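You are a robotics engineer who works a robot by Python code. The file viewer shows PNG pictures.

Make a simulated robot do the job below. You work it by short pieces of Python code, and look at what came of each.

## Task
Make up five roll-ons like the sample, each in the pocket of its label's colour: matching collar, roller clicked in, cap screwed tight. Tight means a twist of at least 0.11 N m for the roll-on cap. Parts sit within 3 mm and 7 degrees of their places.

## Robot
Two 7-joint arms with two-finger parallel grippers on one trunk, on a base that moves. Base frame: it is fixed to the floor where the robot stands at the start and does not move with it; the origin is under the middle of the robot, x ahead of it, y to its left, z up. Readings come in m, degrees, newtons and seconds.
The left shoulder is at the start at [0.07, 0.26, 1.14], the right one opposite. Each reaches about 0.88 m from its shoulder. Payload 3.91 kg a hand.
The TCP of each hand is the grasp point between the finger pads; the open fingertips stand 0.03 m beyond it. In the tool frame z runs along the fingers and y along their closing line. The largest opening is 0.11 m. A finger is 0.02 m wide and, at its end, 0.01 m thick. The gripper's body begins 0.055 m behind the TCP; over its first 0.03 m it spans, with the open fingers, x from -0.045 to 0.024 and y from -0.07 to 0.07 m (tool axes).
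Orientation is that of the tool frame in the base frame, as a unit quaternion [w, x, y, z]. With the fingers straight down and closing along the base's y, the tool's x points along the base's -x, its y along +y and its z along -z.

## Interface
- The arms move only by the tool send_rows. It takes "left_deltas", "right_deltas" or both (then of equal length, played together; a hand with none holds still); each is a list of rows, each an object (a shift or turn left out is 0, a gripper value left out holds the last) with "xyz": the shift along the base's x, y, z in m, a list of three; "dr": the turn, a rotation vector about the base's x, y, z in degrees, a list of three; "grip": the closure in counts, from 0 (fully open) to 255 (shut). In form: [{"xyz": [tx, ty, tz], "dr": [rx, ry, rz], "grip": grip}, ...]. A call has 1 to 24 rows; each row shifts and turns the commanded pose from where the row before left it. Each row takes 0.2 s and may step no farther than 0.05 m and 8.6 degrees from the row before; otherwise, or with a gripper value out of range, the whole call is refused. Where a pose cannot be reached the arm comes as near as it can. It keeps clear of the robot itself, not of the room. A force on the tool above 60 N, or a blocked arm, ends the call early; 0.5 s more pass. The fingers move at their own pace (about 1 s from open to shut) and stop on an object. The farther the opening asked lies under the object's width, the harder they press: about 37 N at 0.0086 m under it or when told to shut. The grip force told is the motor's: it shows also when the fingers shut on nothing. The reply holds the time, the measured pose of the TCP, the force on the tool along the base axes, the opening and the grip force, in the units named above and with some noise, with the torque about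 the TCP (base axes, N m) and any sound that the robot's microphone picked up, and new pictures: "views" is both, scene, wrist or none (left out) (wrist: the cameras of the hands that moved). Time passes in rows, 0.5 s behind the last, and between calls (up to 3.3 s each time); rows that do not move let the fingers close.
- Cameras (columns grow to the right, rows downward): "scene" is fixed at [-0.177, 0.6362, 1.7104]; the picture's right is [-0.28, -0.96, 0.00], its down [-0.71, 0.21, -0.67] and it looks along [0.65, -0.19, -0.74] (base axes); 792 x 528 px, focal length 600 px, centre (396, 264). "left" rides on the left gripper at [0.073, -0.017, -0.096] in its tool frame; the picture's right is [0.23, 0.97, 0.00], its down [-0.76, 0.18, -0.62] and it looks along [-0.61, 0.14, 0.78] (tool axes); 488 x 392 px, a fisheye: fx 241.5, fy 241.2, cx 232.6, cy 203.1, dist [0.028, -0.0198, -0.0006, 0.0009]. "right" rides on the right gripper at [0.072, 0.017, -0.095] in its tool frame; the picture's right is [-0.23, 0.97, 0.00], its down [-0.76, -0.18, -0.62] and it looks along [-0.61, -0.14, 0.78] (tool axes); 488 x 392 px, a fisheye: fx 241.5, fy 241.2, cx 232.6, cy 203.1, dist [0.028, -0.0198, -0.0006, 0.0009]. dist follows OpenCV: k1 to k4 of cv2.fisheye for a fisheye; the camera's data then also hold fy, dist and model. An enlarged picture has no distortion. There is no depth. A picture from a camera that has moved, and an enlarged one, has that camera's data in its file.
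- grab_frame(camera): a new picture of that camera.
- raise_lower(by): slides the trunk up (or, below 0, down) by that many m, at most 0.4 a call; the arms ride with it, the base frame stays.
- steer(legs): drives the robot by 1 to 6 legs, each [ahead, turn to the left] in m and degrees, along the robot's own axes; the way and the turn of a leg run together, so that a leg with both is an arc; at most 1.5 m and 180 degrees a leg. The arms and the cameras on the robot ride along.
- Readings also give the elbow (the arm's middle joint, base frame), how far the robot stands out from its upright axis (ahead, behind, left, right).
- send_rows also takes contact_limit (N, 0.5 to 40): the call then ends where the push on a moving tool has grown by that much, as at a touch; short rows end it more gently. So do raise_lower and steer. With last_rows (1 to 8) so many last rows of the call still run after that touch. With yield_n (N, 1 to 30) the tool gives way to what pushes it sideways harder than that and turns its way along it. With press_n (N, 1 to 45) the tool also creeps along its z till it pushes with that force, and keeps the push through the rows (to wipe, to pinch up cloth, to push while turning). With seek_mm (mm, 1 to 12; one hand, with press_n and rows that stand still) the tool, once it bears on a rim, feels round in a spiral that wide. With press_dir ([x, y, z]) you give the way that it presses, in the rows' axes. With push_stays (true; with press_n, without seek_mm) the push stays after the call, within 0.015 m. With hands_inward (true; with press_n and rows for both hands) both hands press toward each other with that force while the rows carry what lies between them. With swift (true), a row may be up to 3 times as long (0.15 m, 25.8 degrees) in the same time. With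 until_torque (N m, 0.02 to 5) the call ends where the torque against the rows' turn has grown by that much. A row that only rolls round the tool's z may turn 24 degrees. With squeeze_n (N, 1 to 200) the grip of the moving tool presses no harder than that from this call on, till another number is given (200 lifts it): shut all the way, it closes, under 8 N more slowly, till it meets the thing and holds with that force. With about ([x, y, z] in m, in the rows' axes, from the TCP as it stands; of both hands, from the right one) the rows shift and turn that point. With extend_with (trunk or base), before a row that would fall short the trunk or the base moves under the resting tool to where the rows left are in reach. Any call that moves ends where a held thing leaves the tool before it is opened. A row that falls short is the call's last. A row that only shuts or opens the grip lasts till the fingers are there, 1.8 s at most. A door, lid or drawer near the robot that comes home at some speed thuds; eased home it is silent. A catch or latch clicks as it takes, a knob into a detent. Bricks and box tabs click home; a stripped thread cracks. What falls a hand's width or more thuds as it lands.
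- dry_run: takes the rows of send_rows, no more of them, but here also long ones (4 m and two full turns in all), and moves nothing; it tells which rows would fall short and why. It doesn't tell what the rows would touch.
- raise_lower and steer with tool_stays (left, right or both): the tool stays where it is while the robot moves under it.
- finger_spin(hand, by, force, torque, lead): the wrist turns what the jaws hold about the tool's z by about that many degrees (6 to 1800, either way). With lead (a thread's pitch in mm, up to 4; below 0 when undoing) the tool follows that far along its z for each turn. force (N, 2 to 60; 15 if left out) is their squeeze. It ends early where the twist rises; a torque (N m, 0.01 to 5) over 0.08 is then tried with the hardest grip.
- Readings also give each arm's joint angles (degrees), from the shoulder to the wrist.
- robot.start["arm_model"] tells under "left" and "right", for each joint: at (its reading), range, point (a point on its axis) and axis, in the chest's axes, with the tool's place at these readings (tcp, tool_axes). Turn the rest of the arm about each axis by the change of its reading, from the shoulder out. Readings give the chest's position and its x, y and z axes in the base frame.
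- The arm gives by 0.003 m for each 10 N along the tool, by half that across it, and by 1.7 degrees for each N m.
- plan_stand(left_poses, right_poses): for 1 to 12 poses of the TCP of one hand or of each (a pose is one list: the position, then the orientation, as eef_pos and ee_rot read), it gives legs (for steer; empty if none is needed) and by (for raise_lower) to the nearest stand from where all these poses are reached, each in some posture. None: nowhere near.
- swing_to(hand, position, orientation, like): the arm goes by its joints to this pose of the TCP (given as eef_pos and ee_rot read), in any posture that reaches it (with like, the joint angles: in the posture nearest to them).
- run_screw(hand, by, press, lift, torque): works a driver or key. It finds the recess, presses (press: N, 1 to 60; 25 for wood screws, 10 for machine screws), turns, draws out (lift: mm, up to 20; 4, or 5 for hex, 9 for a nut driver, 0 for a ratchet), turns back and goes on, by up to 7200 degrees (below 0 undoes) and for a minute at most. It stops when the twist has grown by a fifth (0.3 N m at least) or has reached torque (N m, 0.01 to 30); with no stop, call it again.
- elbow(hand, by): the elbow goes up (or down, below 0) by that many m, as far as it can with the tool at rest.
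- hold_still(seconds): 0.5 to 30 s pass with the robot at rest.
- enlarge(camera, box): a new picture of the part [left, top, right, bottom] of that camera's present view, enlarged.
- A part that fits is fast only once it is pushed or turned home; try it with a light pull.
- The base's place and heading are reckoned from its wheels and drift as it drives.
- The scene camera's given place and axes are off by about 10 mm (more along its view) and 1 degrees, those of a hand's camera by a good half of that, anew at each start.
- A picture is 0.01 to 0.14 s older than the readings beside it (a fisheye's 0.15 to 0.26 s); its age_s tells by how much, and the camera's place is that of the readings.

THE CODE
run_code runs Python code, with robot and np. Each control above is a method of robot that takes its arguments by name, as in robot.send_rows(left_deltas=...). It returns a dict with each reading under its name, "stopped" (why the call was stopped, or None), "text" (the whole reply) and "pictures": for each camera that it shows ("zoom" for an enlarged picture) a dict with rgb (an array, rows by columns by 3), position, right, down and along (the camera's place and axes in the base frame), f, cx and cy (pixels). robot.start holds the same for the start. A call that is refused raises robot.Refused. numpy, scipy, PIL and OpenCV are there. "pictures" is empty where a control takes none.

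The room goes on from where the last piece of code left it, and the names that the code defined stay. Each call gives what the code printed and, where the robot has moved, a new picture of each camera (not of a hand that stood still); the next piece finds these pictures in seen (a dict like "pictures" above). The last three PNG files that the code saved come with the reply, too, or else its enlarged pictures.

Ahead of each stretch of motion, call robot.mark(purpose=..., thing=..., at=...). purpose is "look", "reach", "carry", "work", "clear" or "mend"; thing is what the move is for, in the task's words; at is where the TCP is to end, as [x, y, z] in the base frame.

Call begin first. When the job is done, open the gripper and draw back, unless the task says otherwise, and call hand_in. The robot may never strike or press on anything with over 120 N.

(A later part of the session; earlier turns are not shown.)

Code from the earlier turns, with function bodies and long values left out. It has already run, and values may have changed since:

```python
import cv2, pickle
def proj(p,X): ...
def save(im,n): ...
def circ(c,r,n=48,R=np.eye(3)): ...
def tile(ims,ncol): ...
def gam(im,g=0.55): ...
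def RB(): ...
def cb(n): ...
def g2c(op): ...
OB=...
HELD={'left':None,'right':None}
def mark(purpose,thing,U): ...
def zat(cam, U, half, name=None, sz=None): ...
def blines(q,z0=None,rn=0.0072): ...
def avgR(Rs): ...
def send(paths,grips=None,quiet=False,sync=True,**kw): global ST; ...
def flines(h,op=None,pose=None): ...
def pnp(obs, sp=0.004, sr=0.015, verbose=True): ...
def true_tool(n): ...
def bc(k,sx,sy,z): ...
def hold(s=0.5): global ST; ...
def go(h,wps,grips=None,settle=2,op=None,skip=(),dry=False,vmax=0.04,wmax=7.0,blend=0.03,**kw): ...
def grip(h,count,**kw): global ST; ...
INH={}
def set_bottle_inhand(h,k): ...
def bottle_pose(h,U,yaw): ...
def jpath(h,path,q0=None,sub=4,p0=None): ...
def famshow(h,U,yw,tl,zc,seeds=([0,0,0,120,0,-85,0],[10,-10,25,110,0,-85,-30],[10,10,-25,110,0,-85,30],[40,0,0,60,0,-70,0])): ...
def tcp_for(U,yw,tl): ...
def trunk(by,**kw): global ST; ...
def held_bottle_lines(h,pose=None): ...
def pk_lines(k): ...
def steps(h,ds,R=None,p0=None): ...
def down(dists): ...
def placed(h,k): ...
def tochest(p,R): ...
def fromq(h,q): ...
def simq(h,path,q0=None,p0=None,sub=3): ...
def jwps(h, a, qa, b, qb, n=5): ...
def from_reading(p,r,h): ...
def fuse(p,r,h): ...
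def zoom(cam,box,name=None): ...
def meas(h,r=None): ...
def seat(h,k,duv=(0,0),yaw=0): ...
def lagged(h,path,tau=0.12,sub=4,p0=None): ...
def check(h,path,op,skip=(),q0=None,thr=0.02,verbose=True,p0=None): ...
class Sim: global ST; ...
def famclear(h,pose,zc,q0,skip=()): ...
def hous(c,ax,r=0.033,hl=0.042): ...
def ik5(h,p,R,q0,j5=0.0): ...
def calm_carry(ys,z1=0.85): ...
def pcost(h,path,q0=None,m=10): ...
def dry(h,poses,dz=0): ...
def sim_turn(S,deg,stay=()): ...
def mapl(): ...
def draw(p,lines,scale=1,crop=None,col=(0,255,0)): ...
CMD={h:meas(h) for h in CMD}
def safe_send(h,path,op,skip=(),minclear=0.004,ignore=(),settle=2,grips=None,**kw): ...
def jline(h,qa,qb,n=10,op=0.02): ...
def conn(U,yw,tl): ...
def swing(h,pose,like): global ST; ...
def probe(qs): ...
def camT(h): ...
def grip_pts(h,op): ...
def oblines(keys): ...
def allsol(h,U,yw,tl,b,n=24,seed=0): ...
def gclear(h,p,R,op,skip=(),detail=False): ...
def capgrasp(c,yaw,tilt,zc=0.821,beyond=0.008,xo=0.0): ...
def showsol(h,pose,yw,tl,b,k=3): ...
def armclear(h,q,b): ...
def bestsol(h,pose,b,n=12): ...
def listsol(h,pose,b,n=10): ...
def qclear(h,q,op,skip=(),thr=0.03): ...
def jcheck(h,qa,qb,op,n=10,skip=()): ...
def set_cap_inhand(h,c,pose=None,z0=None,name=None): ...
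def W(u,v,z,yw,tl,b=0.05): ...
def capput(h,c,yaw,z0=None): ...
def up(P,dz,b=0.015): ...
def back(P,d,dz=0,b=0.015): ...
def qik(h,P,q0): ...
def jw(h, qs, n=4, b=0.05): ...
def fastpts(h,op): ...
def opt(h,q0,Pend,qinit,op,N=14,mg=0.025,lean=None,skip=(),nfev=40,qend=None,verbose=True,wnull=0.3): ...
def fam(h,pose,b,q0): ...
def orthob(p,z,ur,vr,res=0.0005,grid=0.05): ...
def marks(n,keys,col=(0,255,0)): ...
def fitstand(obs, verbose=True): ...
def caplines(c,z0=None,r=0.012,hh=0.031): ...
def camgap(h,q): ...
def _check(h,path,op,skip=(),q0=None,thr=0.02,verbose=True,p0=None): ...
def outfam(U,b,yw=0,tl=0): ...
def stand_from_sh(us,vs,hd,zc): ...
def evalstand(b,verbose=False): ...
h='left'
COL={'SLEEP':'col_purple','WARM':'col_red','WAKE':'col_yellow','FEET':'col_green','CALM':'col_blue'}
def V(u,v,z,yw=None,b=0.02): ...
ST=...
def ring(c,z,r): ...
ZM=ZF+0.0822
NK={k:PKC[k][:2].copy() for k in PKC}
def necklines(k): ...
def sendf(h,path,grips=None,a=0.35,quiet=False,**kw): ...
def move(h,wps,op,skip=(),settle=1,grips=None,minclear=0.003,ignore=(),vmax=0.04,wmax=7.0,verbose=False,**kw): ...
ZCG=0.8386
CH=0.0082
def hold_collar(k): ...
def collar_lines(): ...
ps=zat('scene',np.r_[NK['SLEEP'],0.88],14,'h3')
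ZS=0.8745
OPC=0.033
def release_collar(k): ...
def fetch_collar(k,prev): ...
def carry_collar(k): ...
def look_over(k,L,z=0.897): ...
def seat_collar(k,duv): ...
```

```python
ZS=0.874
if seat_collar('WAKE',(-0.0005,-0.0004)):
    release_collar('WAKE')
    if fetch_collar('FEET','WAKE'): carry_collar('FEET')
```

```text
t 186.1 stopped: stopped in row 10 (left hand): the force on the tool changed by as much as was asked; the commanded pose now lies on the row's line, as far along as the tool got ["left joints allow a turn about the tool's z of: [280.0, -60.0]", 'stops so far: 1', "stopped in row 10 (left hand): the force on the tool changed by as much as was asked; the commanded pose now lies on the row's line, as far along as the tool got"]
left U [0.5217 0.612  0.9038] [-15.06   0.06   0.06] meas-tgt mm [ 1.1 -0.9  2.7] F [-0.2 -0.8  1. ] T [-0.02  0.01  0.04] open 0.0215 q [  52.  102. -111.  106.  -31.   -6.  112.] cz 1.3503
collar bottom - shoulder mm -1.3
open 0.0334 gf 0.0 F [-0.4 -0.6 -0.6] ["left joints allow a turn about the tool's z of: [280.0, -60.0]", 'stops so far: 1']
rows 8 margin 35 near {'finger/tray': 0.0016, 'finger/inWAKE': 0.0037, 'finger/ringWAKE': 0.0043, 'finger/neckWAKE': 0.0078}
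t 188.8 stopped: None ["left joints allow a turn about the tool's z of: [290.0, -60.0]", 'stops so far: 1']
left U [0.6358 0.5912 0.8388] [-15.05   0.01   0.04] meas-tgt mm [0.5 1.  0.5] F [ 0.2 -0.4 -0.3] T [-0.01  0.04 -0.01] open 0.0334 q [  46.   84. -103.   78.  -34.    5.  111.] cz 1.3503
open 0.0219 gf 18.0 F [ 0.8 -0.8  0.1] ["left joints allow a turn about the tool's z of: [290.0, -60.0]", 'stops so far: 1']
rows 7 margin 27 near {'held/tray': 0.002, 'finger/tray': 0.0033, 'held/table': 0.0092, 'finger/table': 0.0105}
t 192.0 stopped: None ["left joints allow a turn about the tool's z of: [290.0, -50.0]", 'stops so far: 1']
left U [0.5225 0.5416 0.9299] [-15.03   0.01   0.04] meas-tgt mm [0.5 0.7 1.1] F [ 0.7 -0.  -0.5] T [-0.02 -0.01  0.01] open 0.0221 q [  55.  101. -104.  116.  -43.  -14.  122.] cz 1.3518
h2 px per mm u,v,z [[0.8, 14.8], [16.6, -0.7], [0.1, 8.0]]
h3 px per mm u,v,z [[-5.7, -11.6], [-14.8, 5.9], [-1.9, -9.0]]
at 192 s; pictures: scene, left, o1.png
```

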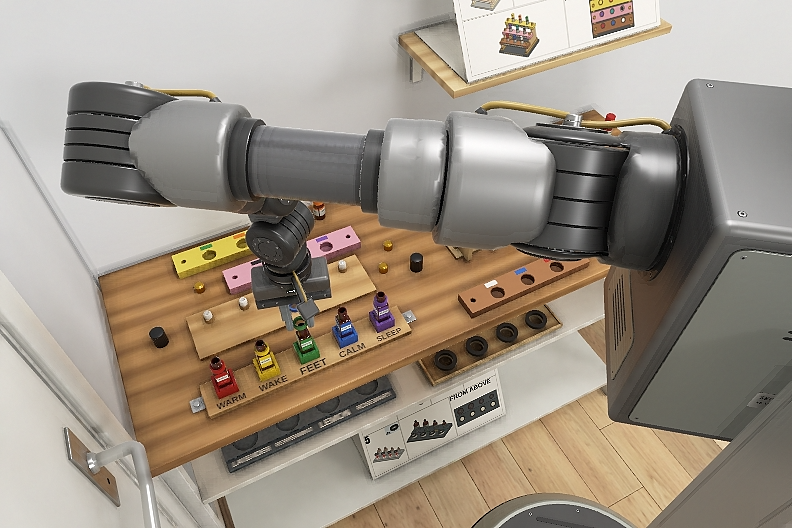

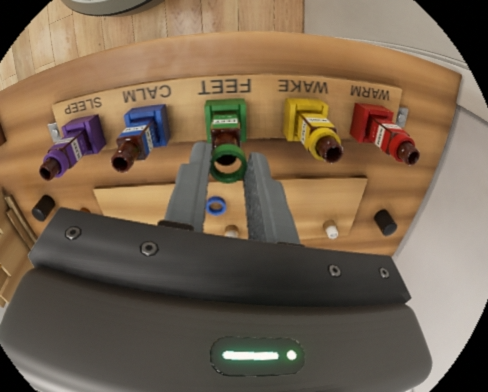

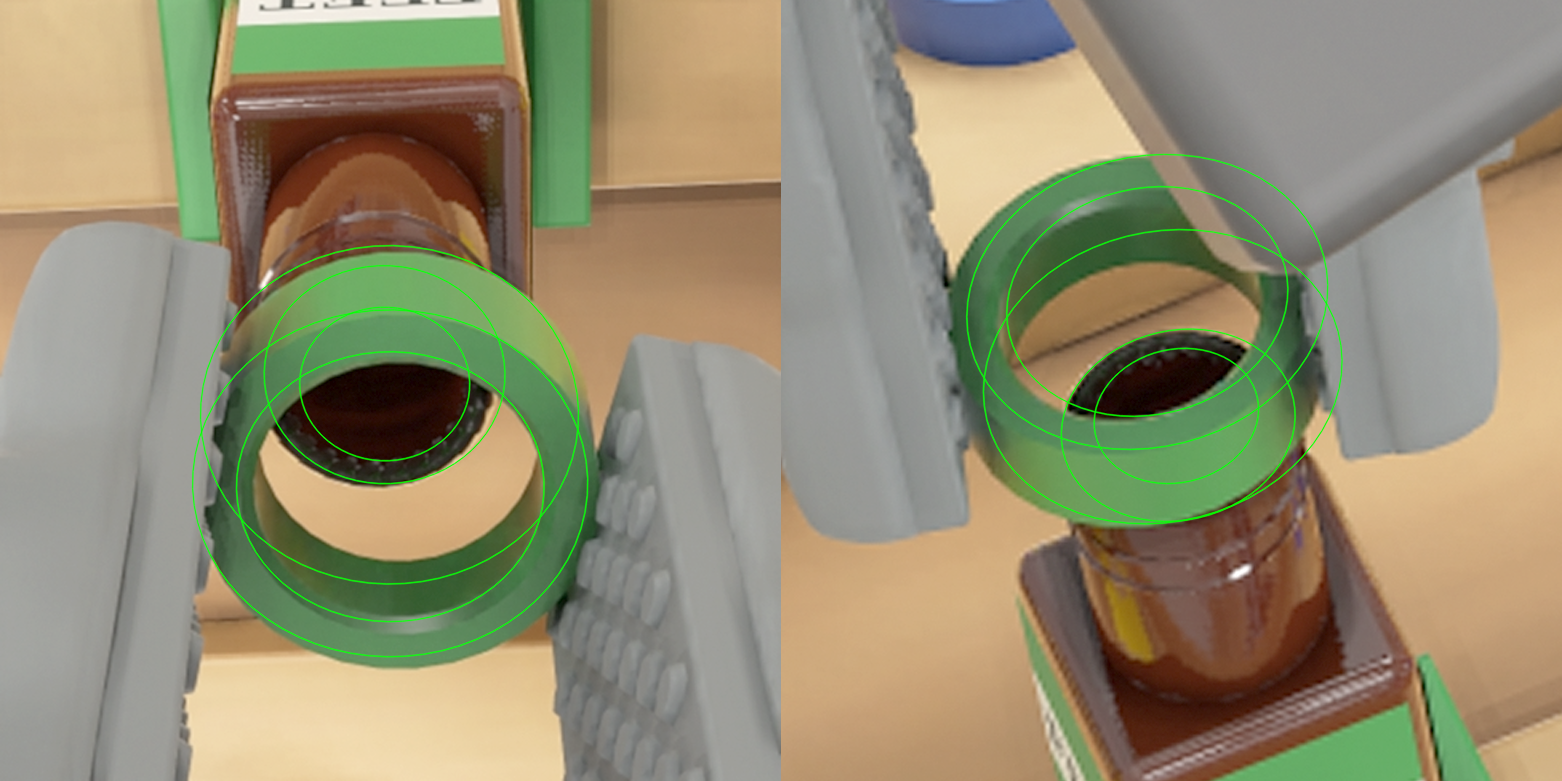

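```python
if seat_collar('FEET',(-0.0004,-0.0009)):
    release_collar('FEET')
    if fetch_collar('CALM','FEET'): carry_collar('CALM')
```

```text
t 195.0 stopped: stopped in row 12 (left hand): the force on the tool changed by as much as was asked; the commanded pose now lies on the row's line, as far along as the tool got ["left joints allow a turn about the tool's z of: [290.0, -50.0]", 'stops so far: 1', "stopped in row 12 (left hand): the force on the tool changed by as much as was asked; the commanded pose now lies on the row's line, as far along as the tool got"]
left U [0.5221 0.5404 0.9046] [-15.04   0.02   0.06] meas-tgt mm [-0.2 -0.8  3.3] F [0.1 0.4 1. ] T [-0.03  0.01  0.  ] open 0.0221 q [  53.   97. -106.  114.  -38.  -15.  121.] cz 1.3518
collar bottom - shoulder mm -0.7
open 0.0329 gf 0.1 F [ 0.3 -0.1  0.1] ["left joints allow a turn about the tool's z of: [290.0, -50.0]", 'stops so far: 1']
rows 7 margin 29 near {'finger/tray': 0.0016, 'finger/inFEET': 0.004, 'finger/ringFEET': 0.0044, 'finger/neckFEET': 0.0072}
t 197.7 stopped: None ["left joints allow a turn about the tool's z of: [290.0, -50.0]", 'stops so far: 1']
left U [0.6273 0.524  0.8382] [-15.04   0.01   0.02] meas-tgt mm [-0.8 -1.1 -1.1] F [-0.5 -0.5  0. ] T [ 0.   -0.05 -0.03] open 0.0329 q [  49.   81. -100.   86.  -38.   -3.  117.] cz 1.3519
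open 0.0224 gf 16.6 F [-0.9 -1.3  1.2] ["left joints allow a turn about the tool's z of: [290.0, -50.0]", 'stops so far: 1']
rows 7 margin 21 near {'held/tray': 0.002, 'finger/tray': 0.0027, 'held/table': 0.0092, 'finger/table': 0.0099}
t 200.5 stopped: None ["left joints allow a turn about the tool's z of: [300.0, -30.0]", 'stops so far: 1']
left U [0.5225 0.4699 0.9286] [-15.03  -0.    -0.  ] meas-tgt mm [ 0.2  1.1 -1.1] F [ 0.2  0.3 -0.3] T [-0.02  0.03 -0.01] open 0.0224 q [ 51.  92. -95. 122. -51. -20. 135.] cz 1.3519
h2 px per mm u,v,z [[0.8, 15.0], [16.9, -0.7], [0.0, 8.2]]
h3 px per mm u,v,z [[-6.2, -11.1], [-14.2, 5.6], [-1.0, -9.2]]
at 201 s; pictures: scene, left, o1.png
```

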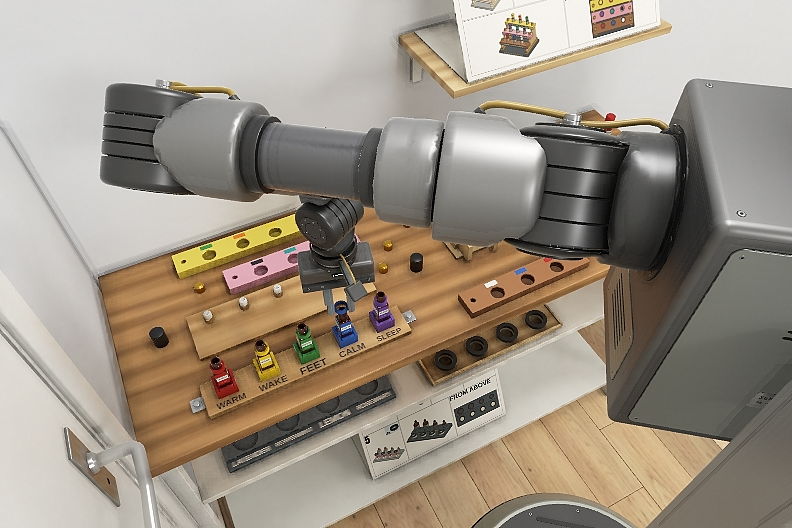

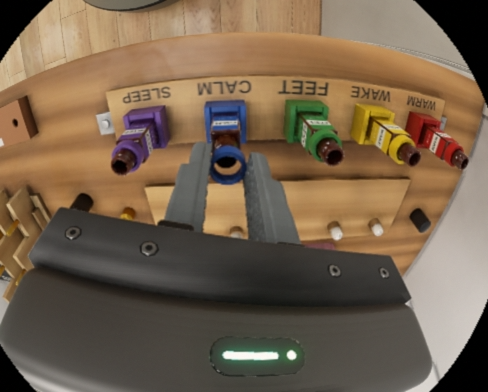

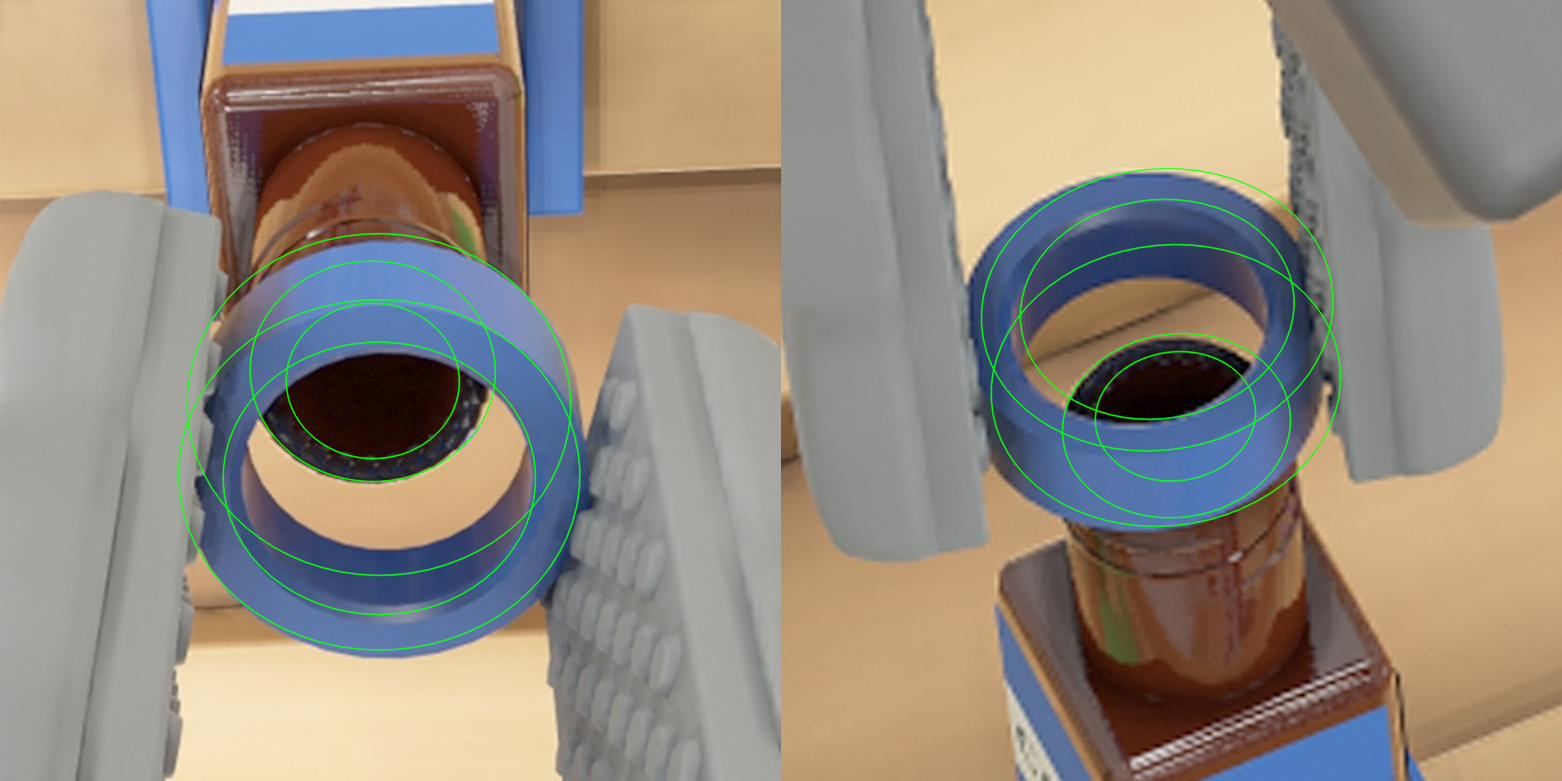

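```python
ok=seat_collar('CALM',(-0.00035,-0.0007))
RC={i:OB['rol%d'%i][1].copy() for i in range(1,6)}
def rollerlines(c,z0=0.0):
    return [ring(c,z0+0.8075,0.0087),ring(c,z0+0.8175,0.0087),ring(c,z0+0.8185,0.0068),ring(c,z0+0.8265,0.0068),ring(c,z0+0.8295,0.004)]
ims=[]
for i in (1,2):
    p=zat('scene',np.r_[RC[i],0.82],11,'r%d_'%i); ims+= [gam(draw(p,rollerlines(RC[i]),1.6),0.9)[100:744,312:956]]
p=cb('g5'); ims.append(gam(draw(p,rollerlines(RC[5]),2),0.9)[100:744,170:814])
save(tile(ims,3),'o1.png')
p=cb('f4'); print(p['f'])
```

```text
t 203.4 stopped: stopped in row 12 (left hand): the force on the tool changed by as much as was asked; the commanded pose now lies on the row's line, as far along as the tool got ["left joints allow a turn about the tool's z of: [300.0, -30.0]", 'stops so far: 1', "stopped in row 12 (left hand): the force on the tool changed by as much as was asked; the commanded pose now lies on the row's line, as far along as the tool got"]
left U [0.5221 0.469  0.9037] [-15.06  -0.01  -0.01] meas-tgt mm [-0.1 -0.6  3. ] F [-0.6  0.5  0.6] T [-0.    0.03 -0.03] open 0.0224 q [ 49.  90. -96. 119. -46. -21. 133.] cz 1.3518
collar bottom - shoulder mm -1.0
825.2
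at 203 s; pictures: scene, left, o1.png
```

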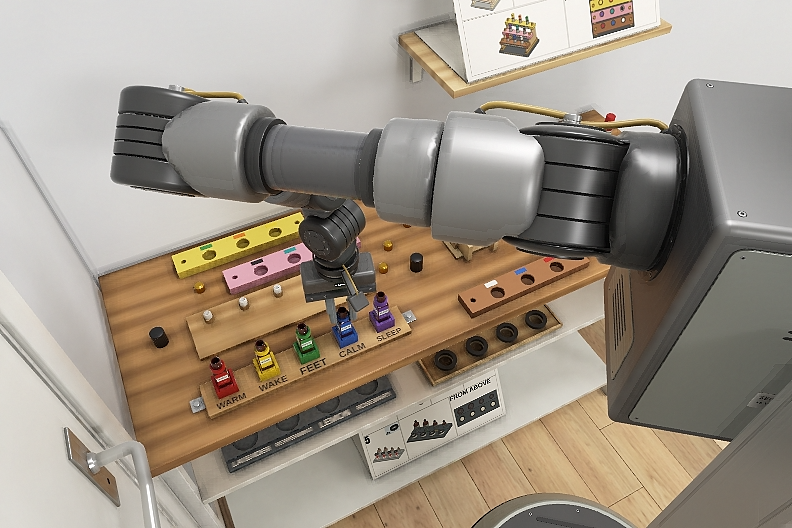

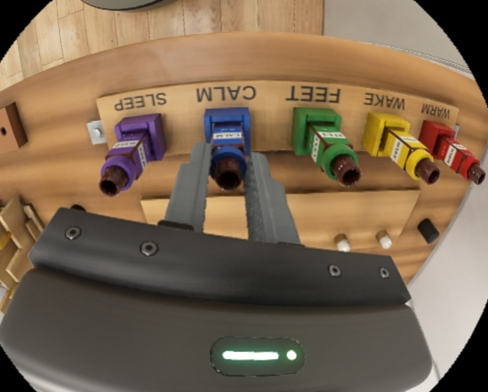

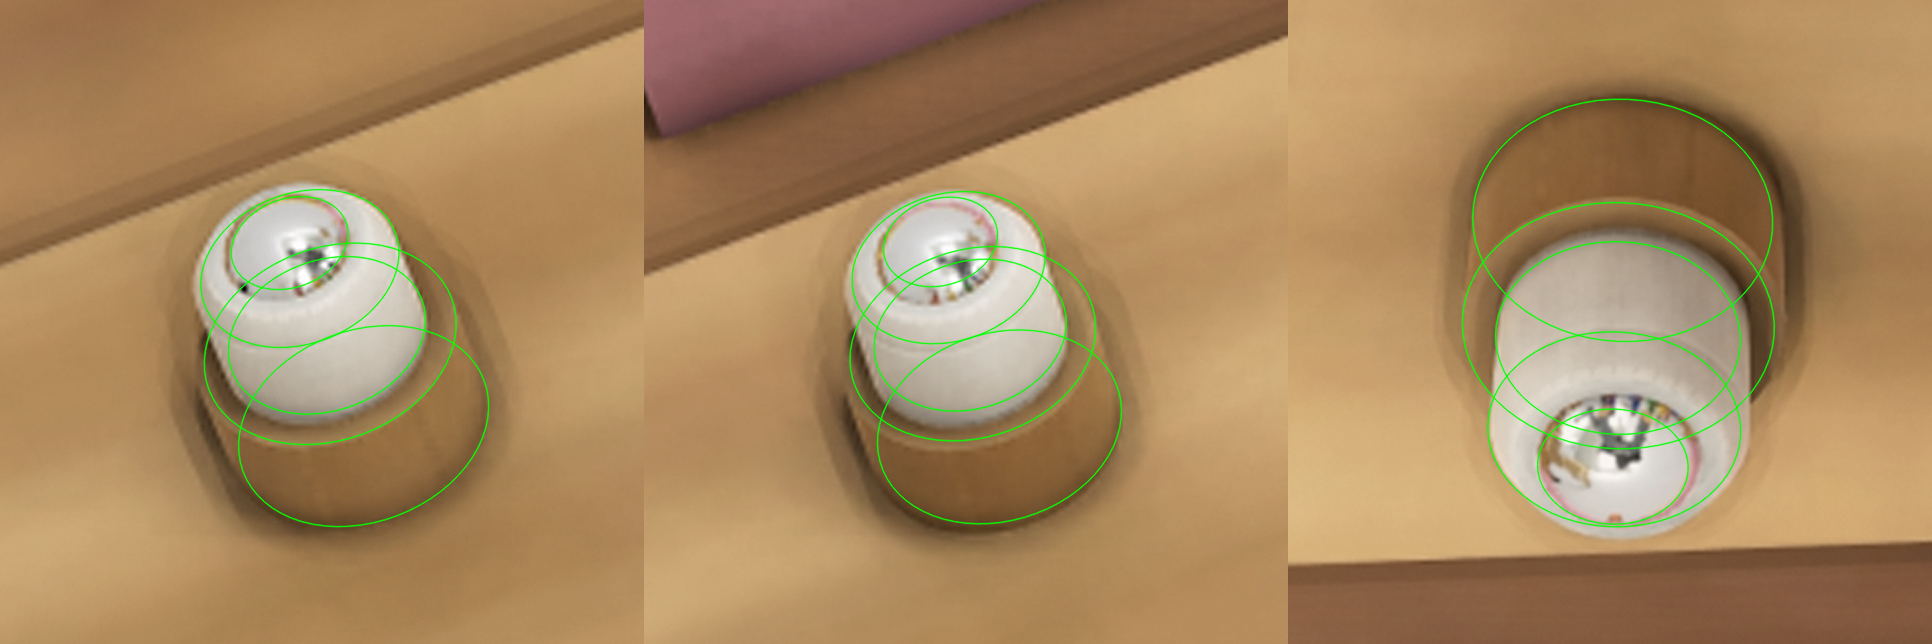

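```python
ROL={'SLEEP':5,'CALM':4,'FEET':3,'WAKE':2,'WARM':1}; ZRG=0.8490; ZRF=0.8174; PLUG=0.009
for i in RC: RC[i]=RC[i]+[-0.0001,0.0003]; OB['rol%d'%i]=('c',RC[i].copy(),0.009,0.831)
def fetch_roller(k,prev,op,z0=0.942):
    p=CMD[h][0]; i=ROL[k]; c=RC[i]; mark('reach','roller for '+k,np.r_[c,ZRG]); dv=c-p[:2]; dv/=np.linalg.norm(dv)
    r=move(h,[V(p[0],p[1],z0,b=0.015),V(*(c-0.025*dv),0.915,b=0.04),V(c[0],c[1],0.873,b=0.015),V(c[0],c[1],ZRG)],op,skip=('rol%d'%i,),ignore=(('finger','ring'+prev),('finger','in'+prev),('finger','neck'+prev)))
    if not r or r['stopped']: return False
    grip(h,255,squeeze_n=30)
    if not 0.0105<ST['left_opening']<0.0150: print('odd opening'); return False
    dz=CMD[h][0][2]-ZRF; INH[h]=(np.array([0,0,dz]),0.0); HELD[h]=np.vstack([circ([0,0,dz-z],r_,12) for z,r_ in ((-PLUG,0.005),(0,0.007),(0.012,0.007))]); OB['rol%d'%i]=('c',c.copy(),0.009,0.8172); return True
def roller_lines():
    p,R=CMD[h]; d=INH[h][0]; return [circ(d-[0,0,z],r,64)@R.T+p for z,r in ((-PLUG,0.005),(0,0.007),(0.0118,0.0042))]
def carry_roller(k):
    c=CMD[h][0]; b=NK[k]; zh=ZM+0.004+PLUG+INH[h][0][2]; mark('carry','roller for '+k,np.r_[b,ZM+INH[h][0][2]]); dv=c[:2]-b; dv/=np.linalg.norm(dv)
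    r=move(h,[V(c[0],c[1],c[2]+0.016,b=0.002),V(c[0],c[1],0.915,b=0.035),V(*(b+0.045*dv),zh+0.02,b=0.03),V(b[0],b[1],zh+0.012,b=0.01),V(b[0],b[1],zh)],0.014,skip=('neck'+k,'rol%d'%ROL[k]),settle=2)
    look_over(k,roller_lines(),0.902); return r
if ok:
    release_collar('CALM')
    if fetch_roller('SLEEP','CALM',OPC): carry_roller('SLEEP')
```

```text
open 0.0332 gf 0.0 F [ 0.9  0.1 -0.5] ["left joints allow a turn about the tool's z of: [300.0, -30.0]", 'stops so far: 1']
rows 8 margin 23 near {'finger/inCALM': 0.0036, 'finger/ringCALM': 0.0047, 'finger/neckCALM': 0.0069, 'finger/tray': 0.012}
t 205.9 stopped: None ["left joints allow a turn about the tool's z of: [310.0, -50.0]", 'stops so far: 1']
left U [0.6728 0.4093 0.8488] [-15.04  -0.03   0.  ] meas-tgt mm [ 1.9 -0.6 -0.6] F [-0.3 -0.7  0. ] T [ 0.03 -0.01  0.02] open 0.0332 q [ 53.  70. -90.  82. -54.  -7. 123.] cz 1.3521
open 0.0123 gf 26.0 F [-0.4 -0.4  1. ] ["left joints allow a turn about the tool's z of: [310.0, -50.0]", 'stops so far: 1']
rows 8 margin 17 near {'held/tray': 0.0028, 'held/table': 0.01, 'finger/tray': 0.0132, 'held/ringSLEEP': 0.0155}
t 209.1 stopped: None ["left joints allow a turn about the tool's z of: [320.0, -20.0]", 'stops so far: 1']
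left U [0.5223 0.398  0.9386] [-15.    -0.02  -0.06] meas-tgt mm [-0.7 -0.3 -0.1] F [ 0.6 -0.1 -0.8] T [ 0.01  0.02 -0.04] open 0.0122 q [ 53.  83. -87. 126. -64. -23. 150.] cz 1.352
h2 px per mm u,v,z [[0.7, 14.6], [16.3, -0.6], [0.1, 7.8]]
h3 px per mm u,v,z [[-6.6, -10.7], [-13.6, 5.4], [-0.3, -9.3]]
at 209 s; pictures: scene, left, o1.png
```

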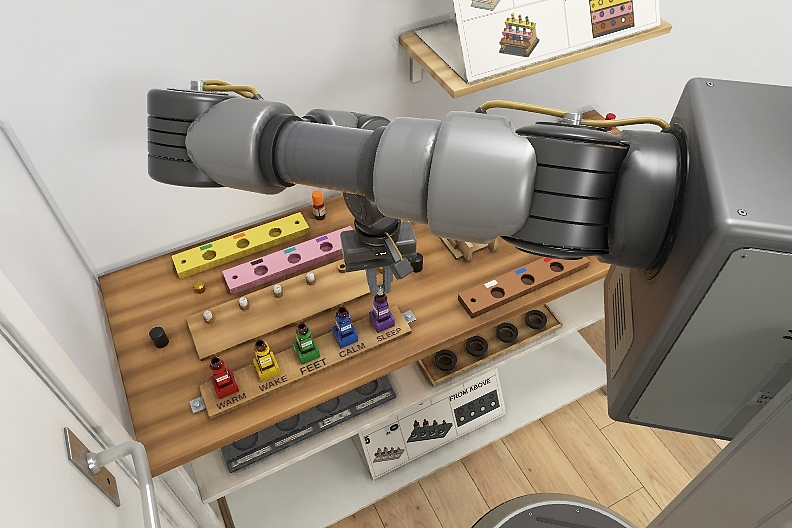

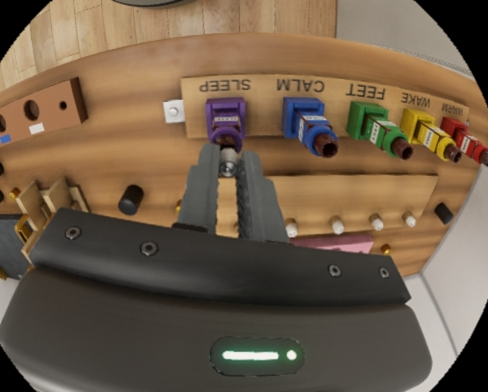

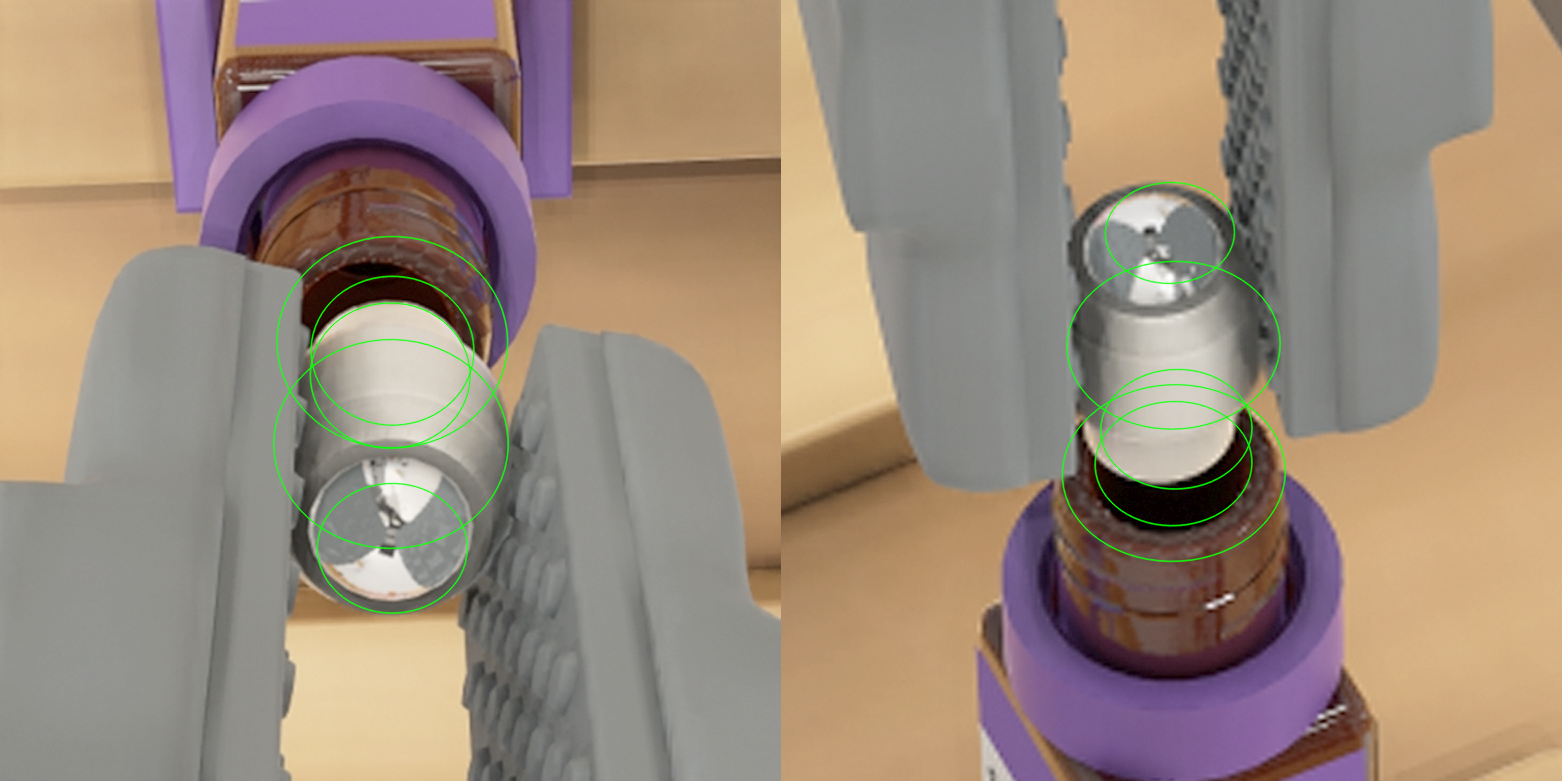

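```python
def gap_roller(): return round((CMD[h][0][2]-INH[h][0][2]-ZM)*1000,1)
def insert_roller(duv):
    r=sendf(h,steps(h,[[duv[0],duv[1],-0.0015]]+down([0.002]*5+[0.001]*4)),contact_limit=4); print('flange above mouth mm',gap_roller()); return r
r=insert_roller((-0.0005,-0.001))
look_over('SLEEP',roller_lines(),0.898)
```

```text
t 211.7 stopped: stopped in row 10 (left hand): the force on the tool changed by as much as was asked; the commanded pose now lies on the row's line, as far along as the tool got ["left joints allow a turn about the tool's z of: [320.0, -20.0]", 'heard: snap', 'stops so far: 1', "stopped in row 10 (left hand): the force on the tool changed by as much as was asked; the commanded pose now lies on the row's line, as far along as the tool got"]
left U [0.5219 0.3968 0.9248] [-15.05  -0.01  -0.05] meas-tgt mm [ 0.3 -0.4  1.7] F [ 1.1 -0.6 -1.2] T [ 0.02 -0.07  0.01] open 0.0122 q [ 51.  82. -87. 124. -62. -24. 149.] cz 1.352
flange above mouth mm -0.9
h2 px per mm u,v,z [[0.7, 15.2], [17.3, -0.7], [0.2, 8.7]]
h3 px per mm u,v,z [[-6.6, -10.7], [-13.6, 5.4], [-0.3, -9.3]]
at 212 s; pictures: scene, left, o1.png
```

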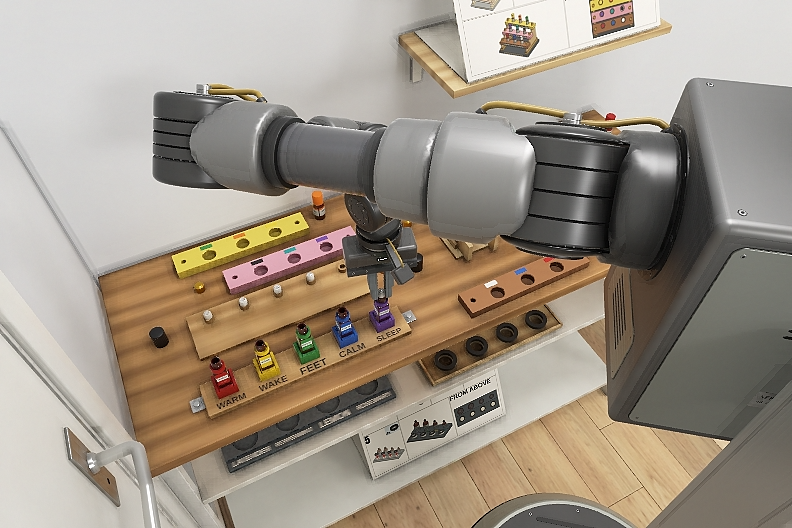

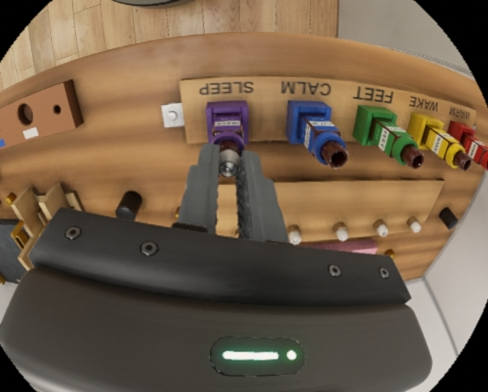

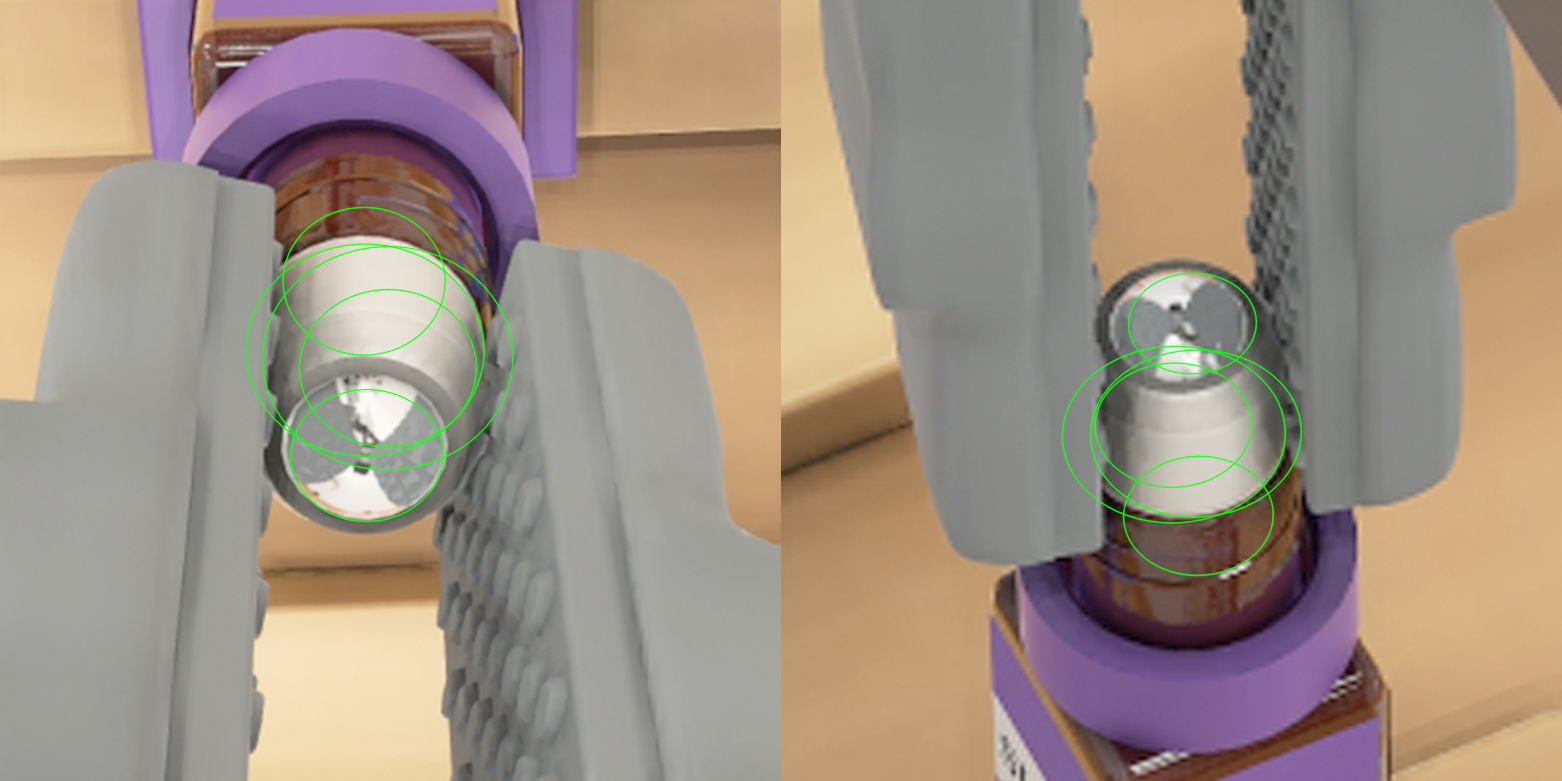

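```python
k='SLEEP'; mark('work','roller for SLEEP',CMD[h][0])
pa=zat('scene',np.r_[NK[k],0.875],18,'i1')
r=sendf(h,steps(h,[[0,0.0005,0.003],[0,0,0]]))
pb=zat('scene',np.r_[NK[k],0.875],18,'i2')
save(tile([gam(pa['rgb'],0.7)[:,150:650],gam(pb['rgb'],0.7)[:,150:650]],2),'o1.png')
```

```text
t 212.1 stopped: None ["left joints allow a turn about the tool's z of: [320.0, -20.0]", 'stops so far: 1']
left U [0.5221 0.3974 0.9279] [-15.02   0.03  -0.04] meas-tgt mm [0.6 0.4 0.2] F [ 1.5  0.1 -1.4] T [-0.02 -0.12  0.02] open 0.0122 q [ 51.  82. -87. 125. -62. -24. 150.] cz 1.352
at 212 s; pictures: scene, o1.png
```

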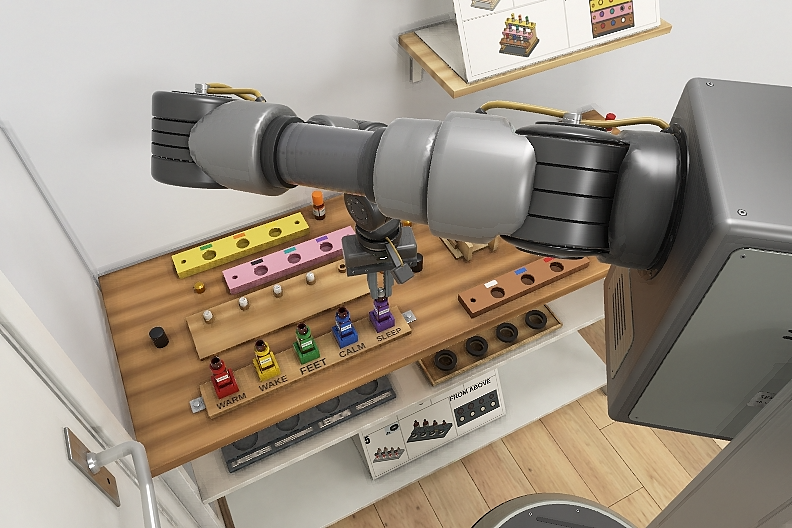

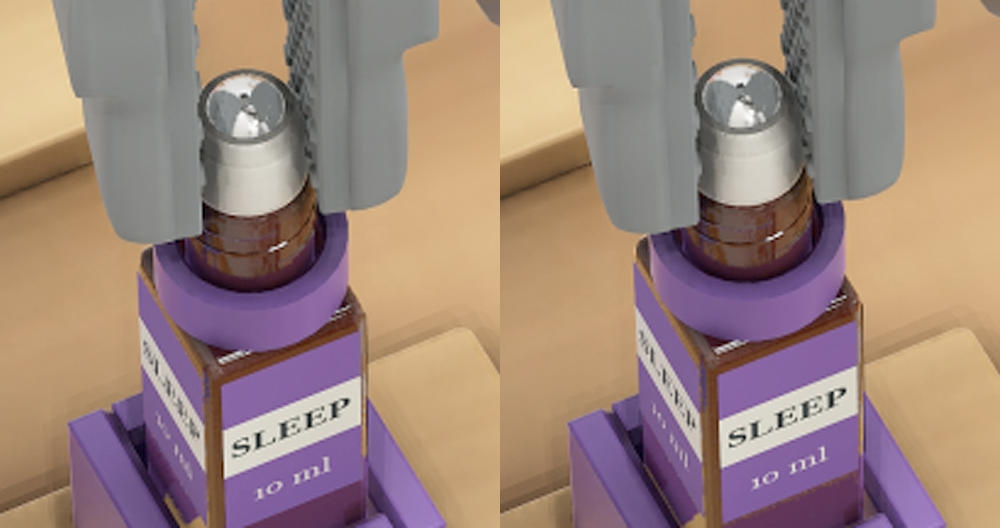

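```python
OPR=0.028; BIAS=np.array([-0.0003,-0.0005])
def set_back_release(k):
    r=sendf(h,steps(h,down([0.0028])),quiet=True)
    HELD[h]=None; OB['neck'+k]=('c',NK[k].copy(),0.0078,0.908); mark('clear','roller for '+k,CMD[h][0]+[0,0,0.025]); grip(h,g2c(OPR))
def carry_roller(k):
    c=CMD[h][0]; b=NK[k]+BIAS; zh=ZM+0.003+PLUG+INH[h][0][2]; mark('carry','roller for '+k,np.r_[b,ZM+INH[h][0][2]]); dv=c[:2]-b; dv/=np.linalg.norm(dv)
    r=move(h,[V(c[0],c[1],c[2]+0.016,b=0.002),V(c[0],c[1],0.915,b=0.035),V(*(b+0.045*dv),zh+0.02,b=0.03),V(b[0],b[1],zh+0.012,b=0.01),V(b[0],b[1],zh)],0.014,skip=('neck'+k,'rol%d'%ROL[k]),settle=3)
    look_over(k,roller_lines(),0.902); return r
PLUG=0.0085
set_back_release('SLEEP')
if fetch_roller('CALM','SLEEP',OPR,0.952): carry_roller('CALM')
```

```text
t 212.6 stopped: None ["left joints allow a turn about the tool's z of: [320.0, -20.0]", 'stops so far: 1']
open 0.0284 gf 0.1 F [ 0.8  0.2 -0.4] ["left joints allow a turn about the tool's z of: [320.0, -20.0]", 'stops so far: 1']
rows 8 margin 18 near {'finger/neckSLEEP': 0.0037, 'finger/tray': 0.012, 'finger/ringSLEEP': 0.0142, 'finger/table': 0.0192}
t 215.4 stopped: None ["left joints allow a turn about the tool's z of: [300.0, -60.0]", 'stops so far: 1']
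left U [0.6713 0.4761 0.8492] [-14.88  -0.06  -0.06] meas-tgt mm [-0.3  1.   0.6] F [-0.5  0.2 -0.4] T [0. 0. 0.] open 0.0284 q [ 46.  75. -85.  80. -51.  -4. 116.] cz 1.3521
open 0.0125 gf 26.3 F [0.  0.2 0.4] ["left joints allow a turn about the tool's z of: [300.0, -60.0]", 'stops so far: 1']
rows 8 margin 20 near {'held/tray': 0.0033, 'held/table': 0.0105, 'finger/tray': 0.0136, 'held/ringCALM': 0.015}
t 218.8 stopped: None ["left joints allow a turn about the tool's z of: [300.0, -30.0]", 'stops so far: 1']
left U [0.5221 0.4689 0.938 ] [-14.91  -0.07  -0.06] meas-tgt mm [-0.1 -0.5  1.3] F [-0.1  0.1 -0.7] T [ 0.01 -0.   -0.03] open 0.0125 q [ 43.  93. -86. 123. -52. -19. 137.] cz 1.352
h2 px per mm u,v,z [[0.6, 14.6], [16.3, -0.6], [0.2, 7.7]]
h3 px per mm u,v,z [[-6.2, -11.1], [-14.2, 5.6], [-1.1, -9.2]]
at 219 s; pictures: scene, left, o1.png
```

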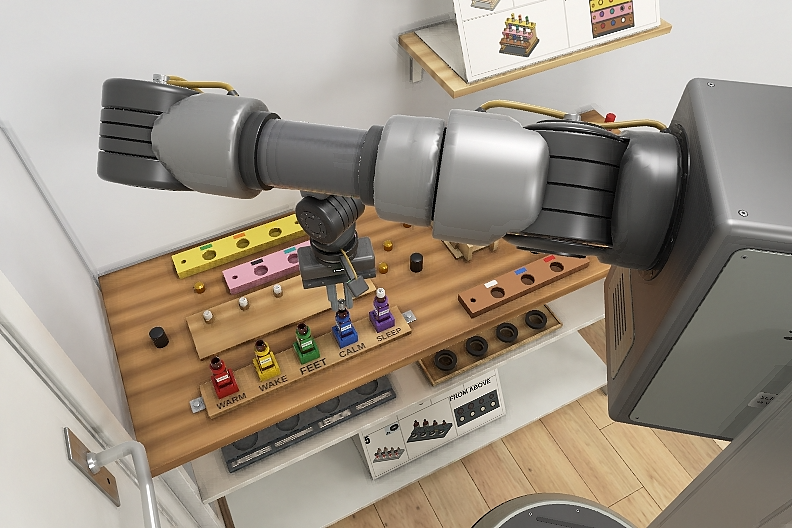

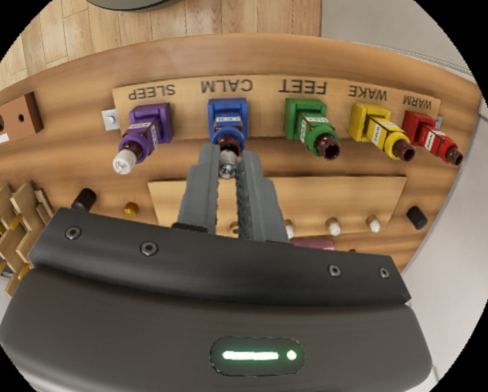

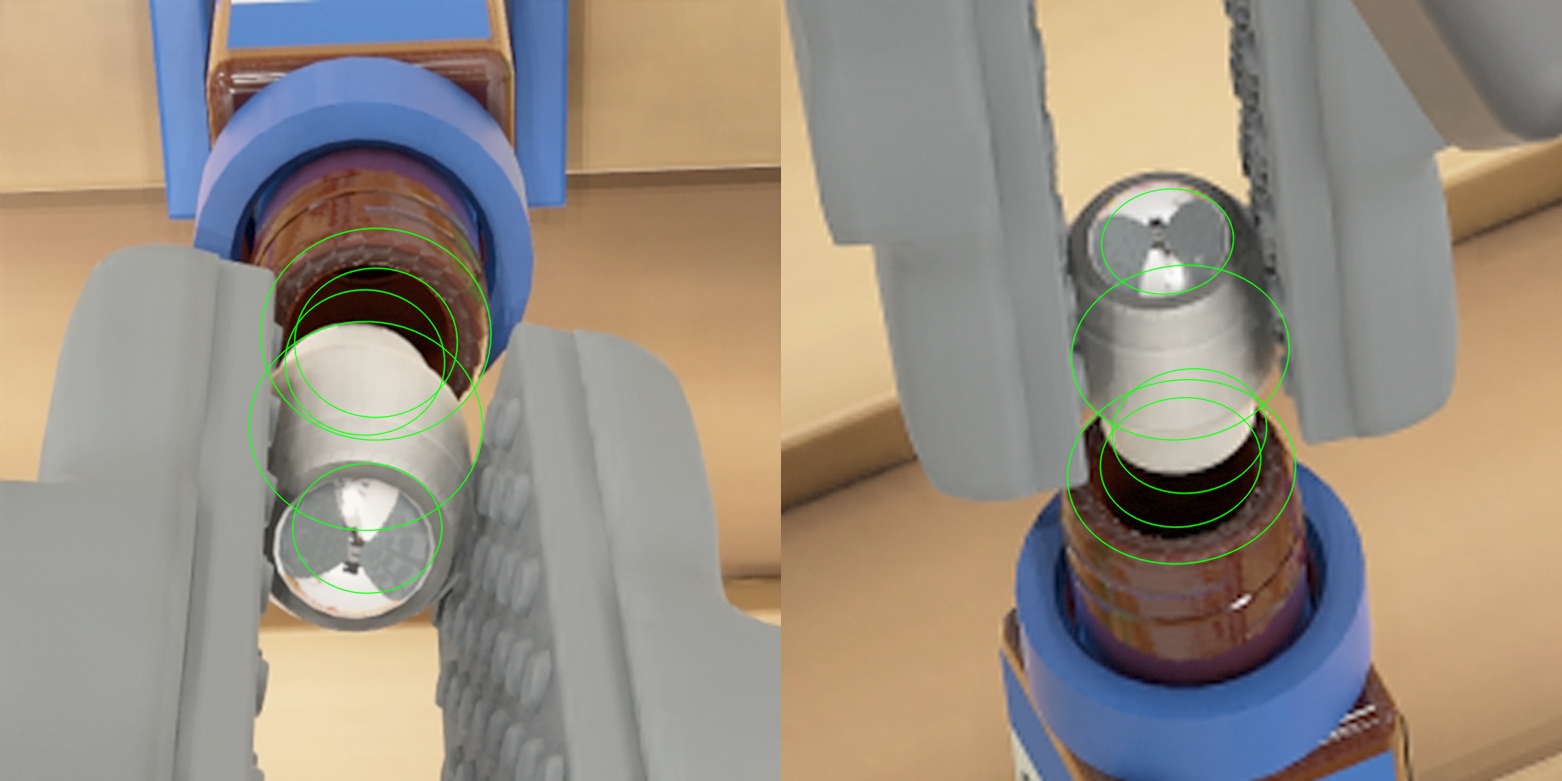

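```python
def shiftpx(a,b,c,w=50):
    A_=cv2.cvtColor(np.ascontiguousarray(a),cv2.COLOR_RGB2GRAY); B_=cv2.cvtColor(np.ascontiguousarray(b),cv2.COLOR_RGB2GRAY); x,y=int(c[0]),int(c[1])
    m=cv2.matchTemplate(B_[y-w-30:y+w+30,x-w-30:x+w+30],A_[y-w:y+w,x-w:x+w],cv2.TM_CCOEFF_NORMED); _,v,_,l=cv2.minMaxLoc(m); return np.array(l)-30,round(v,2)
def click_roller(k,duv):
    mark('work','roller for '+k,np.r_[NK[k],ZM+INH[h][0][2]])
    r=sendf(h,steps(h,[[duv[0],duv[1],-0.0005]]+down([0.001]+[0.002]*4+[0.001]*7)),contact_limit=5); print('flange above mouth mm',gap_roller())
    if 'snap' not in r['text']: look_over(k,roller_lines(),0.898); return False
    U=np.r_[NK[k]+[-0.0102,0],0.858]; pa=zat('scene',U,18,'i1')
    r=sendf(h,steps(h,[[0,0,0.003],[0,0,0]]),quiet=True); pb=zat('scene',U,18,'i2'); s,v=shiftpx(pa['rgb'],pb['rgb'],proj(pa,U),40); print('label moved px',s,v,'F',(RB().T@r['left_ft_force']).round(1))
    save(tile([gam(pa['rgb'],0.7)[:,200:600],gam(pb['rgb'],0.7)[:,200:600]],2),'o2.png')
    return s[1]<=-5
for i in (1,2,3): RC[i][0]=0.6726; OB['rol%d'%i]=('c',RC[i].copy(),0.009,0.831)
if click_roller('CALM',(-0.0016,0.0007)):
    set_back_release('CALM')
    if fetch_roller('FEET','CALM',OPR,0.952): carry_roller('FEET')
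```

```text
t 221.5 stopped: stopped in row 11 (left hand): the force on the tool changed by as much as was asked; the commanded pose now lies on the row's line, as far along as the tool got ["left joints allow a turn about the tool's z of: [300.0, -30.0]", 'heard: snap', 'stops so far: 1', "stopped in row 11 (left hand): the force on the tool changed by as much as was asked; the commanded pose now lies on the row's line, as far along as the tool got"]
left U [0.5205 0.4696 0.9264] [-14.83  -0.12  -0.1 ] meas-tgt mm [-0.1  0.2  4.9] F [-0.4 -0.5 -0.6] T [-0.02  0.01 -0.01] open 0.0125 q [ 42.  92. -86. 122. -50. -20. 136.] cz 1.352
flange above mouth mm 0.3
t 222.3 stopped: None ["left joints allow a turn about the tool's z of: [300.0, -30.0]", 'stops so far: 1']
label moved px [ -3 -15] 0.99 F [-0.1 -0.3  0.3]
t 222.8 stopped: None ["left joints allow a turn about the tool's z of: [300.0, -30.0]", 'stops so far: 1']
open 0.0286 gf 0.0 F [ 0.2 -0.   0.4] ["left joints allow a turn about the tool's z of: [300.0, -30.0]", 'stops so far: 1']
rows 8 margin 20 near {'finger/neckCALM': 0.0045, 'finger/tray': 0.012, 'finger/ringCALM': 0.0166, 'finger/table': 0.0192}
t 225.4 stopped: None ["left joints allow a turn about the tool's z of: [290.0, -60.0]", 'stops so far: 1']
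left U [0.6727 0.5415 0.849 ] [-15.04   0.12   0.02] meas-tgt mm [ 0.3  0.1 -0.1] F [-0.5 -0.3 -0.4] T [-0.04 -0.   -0.02] open 0.0286 q [ 39.  79. -83.  75. -46.   2. 109.] cz 1.3521
open 0.0124 gf 25.9 F [-0.7  0.   0.8] ["left joints allow a turn about the tool's z of: [290.0, -60.0]", 'stops so far: 1']
rows 8 margin 26 near {'held/tray': 0.0033, 'held/table': 0.0105, 'finger/tray': 0.0134, 'held/ringFEET': 0.015}
t 228.9 stopped: None ["left joints allow a turn about the tool's z of: [290.0, -50.0]", 'stops so far: 1']
left U [0.5212 0.5409 0.9376] [-15.03  -0.01   0.  ] meas-tgt mm [-2.5  0.2  0.9] F [ 0.   0.1 -0.6] T [ 0.03 -0.02 -0.01] open 0.0124 q [ 40. 101. -92. 118. -40. -13. 123.] cz 1.3511
h2 px per mm u,v,z [[0.7, 14.4], [16.2, -0.7], [0.1, 7.9]]
h3 px per mm u,v,z [[-5.7, -11.6], [-14.9, 5.9], [-1.9, -9.1]]
at 229 s; pictures: scene, left, o2.png, o1.png
```

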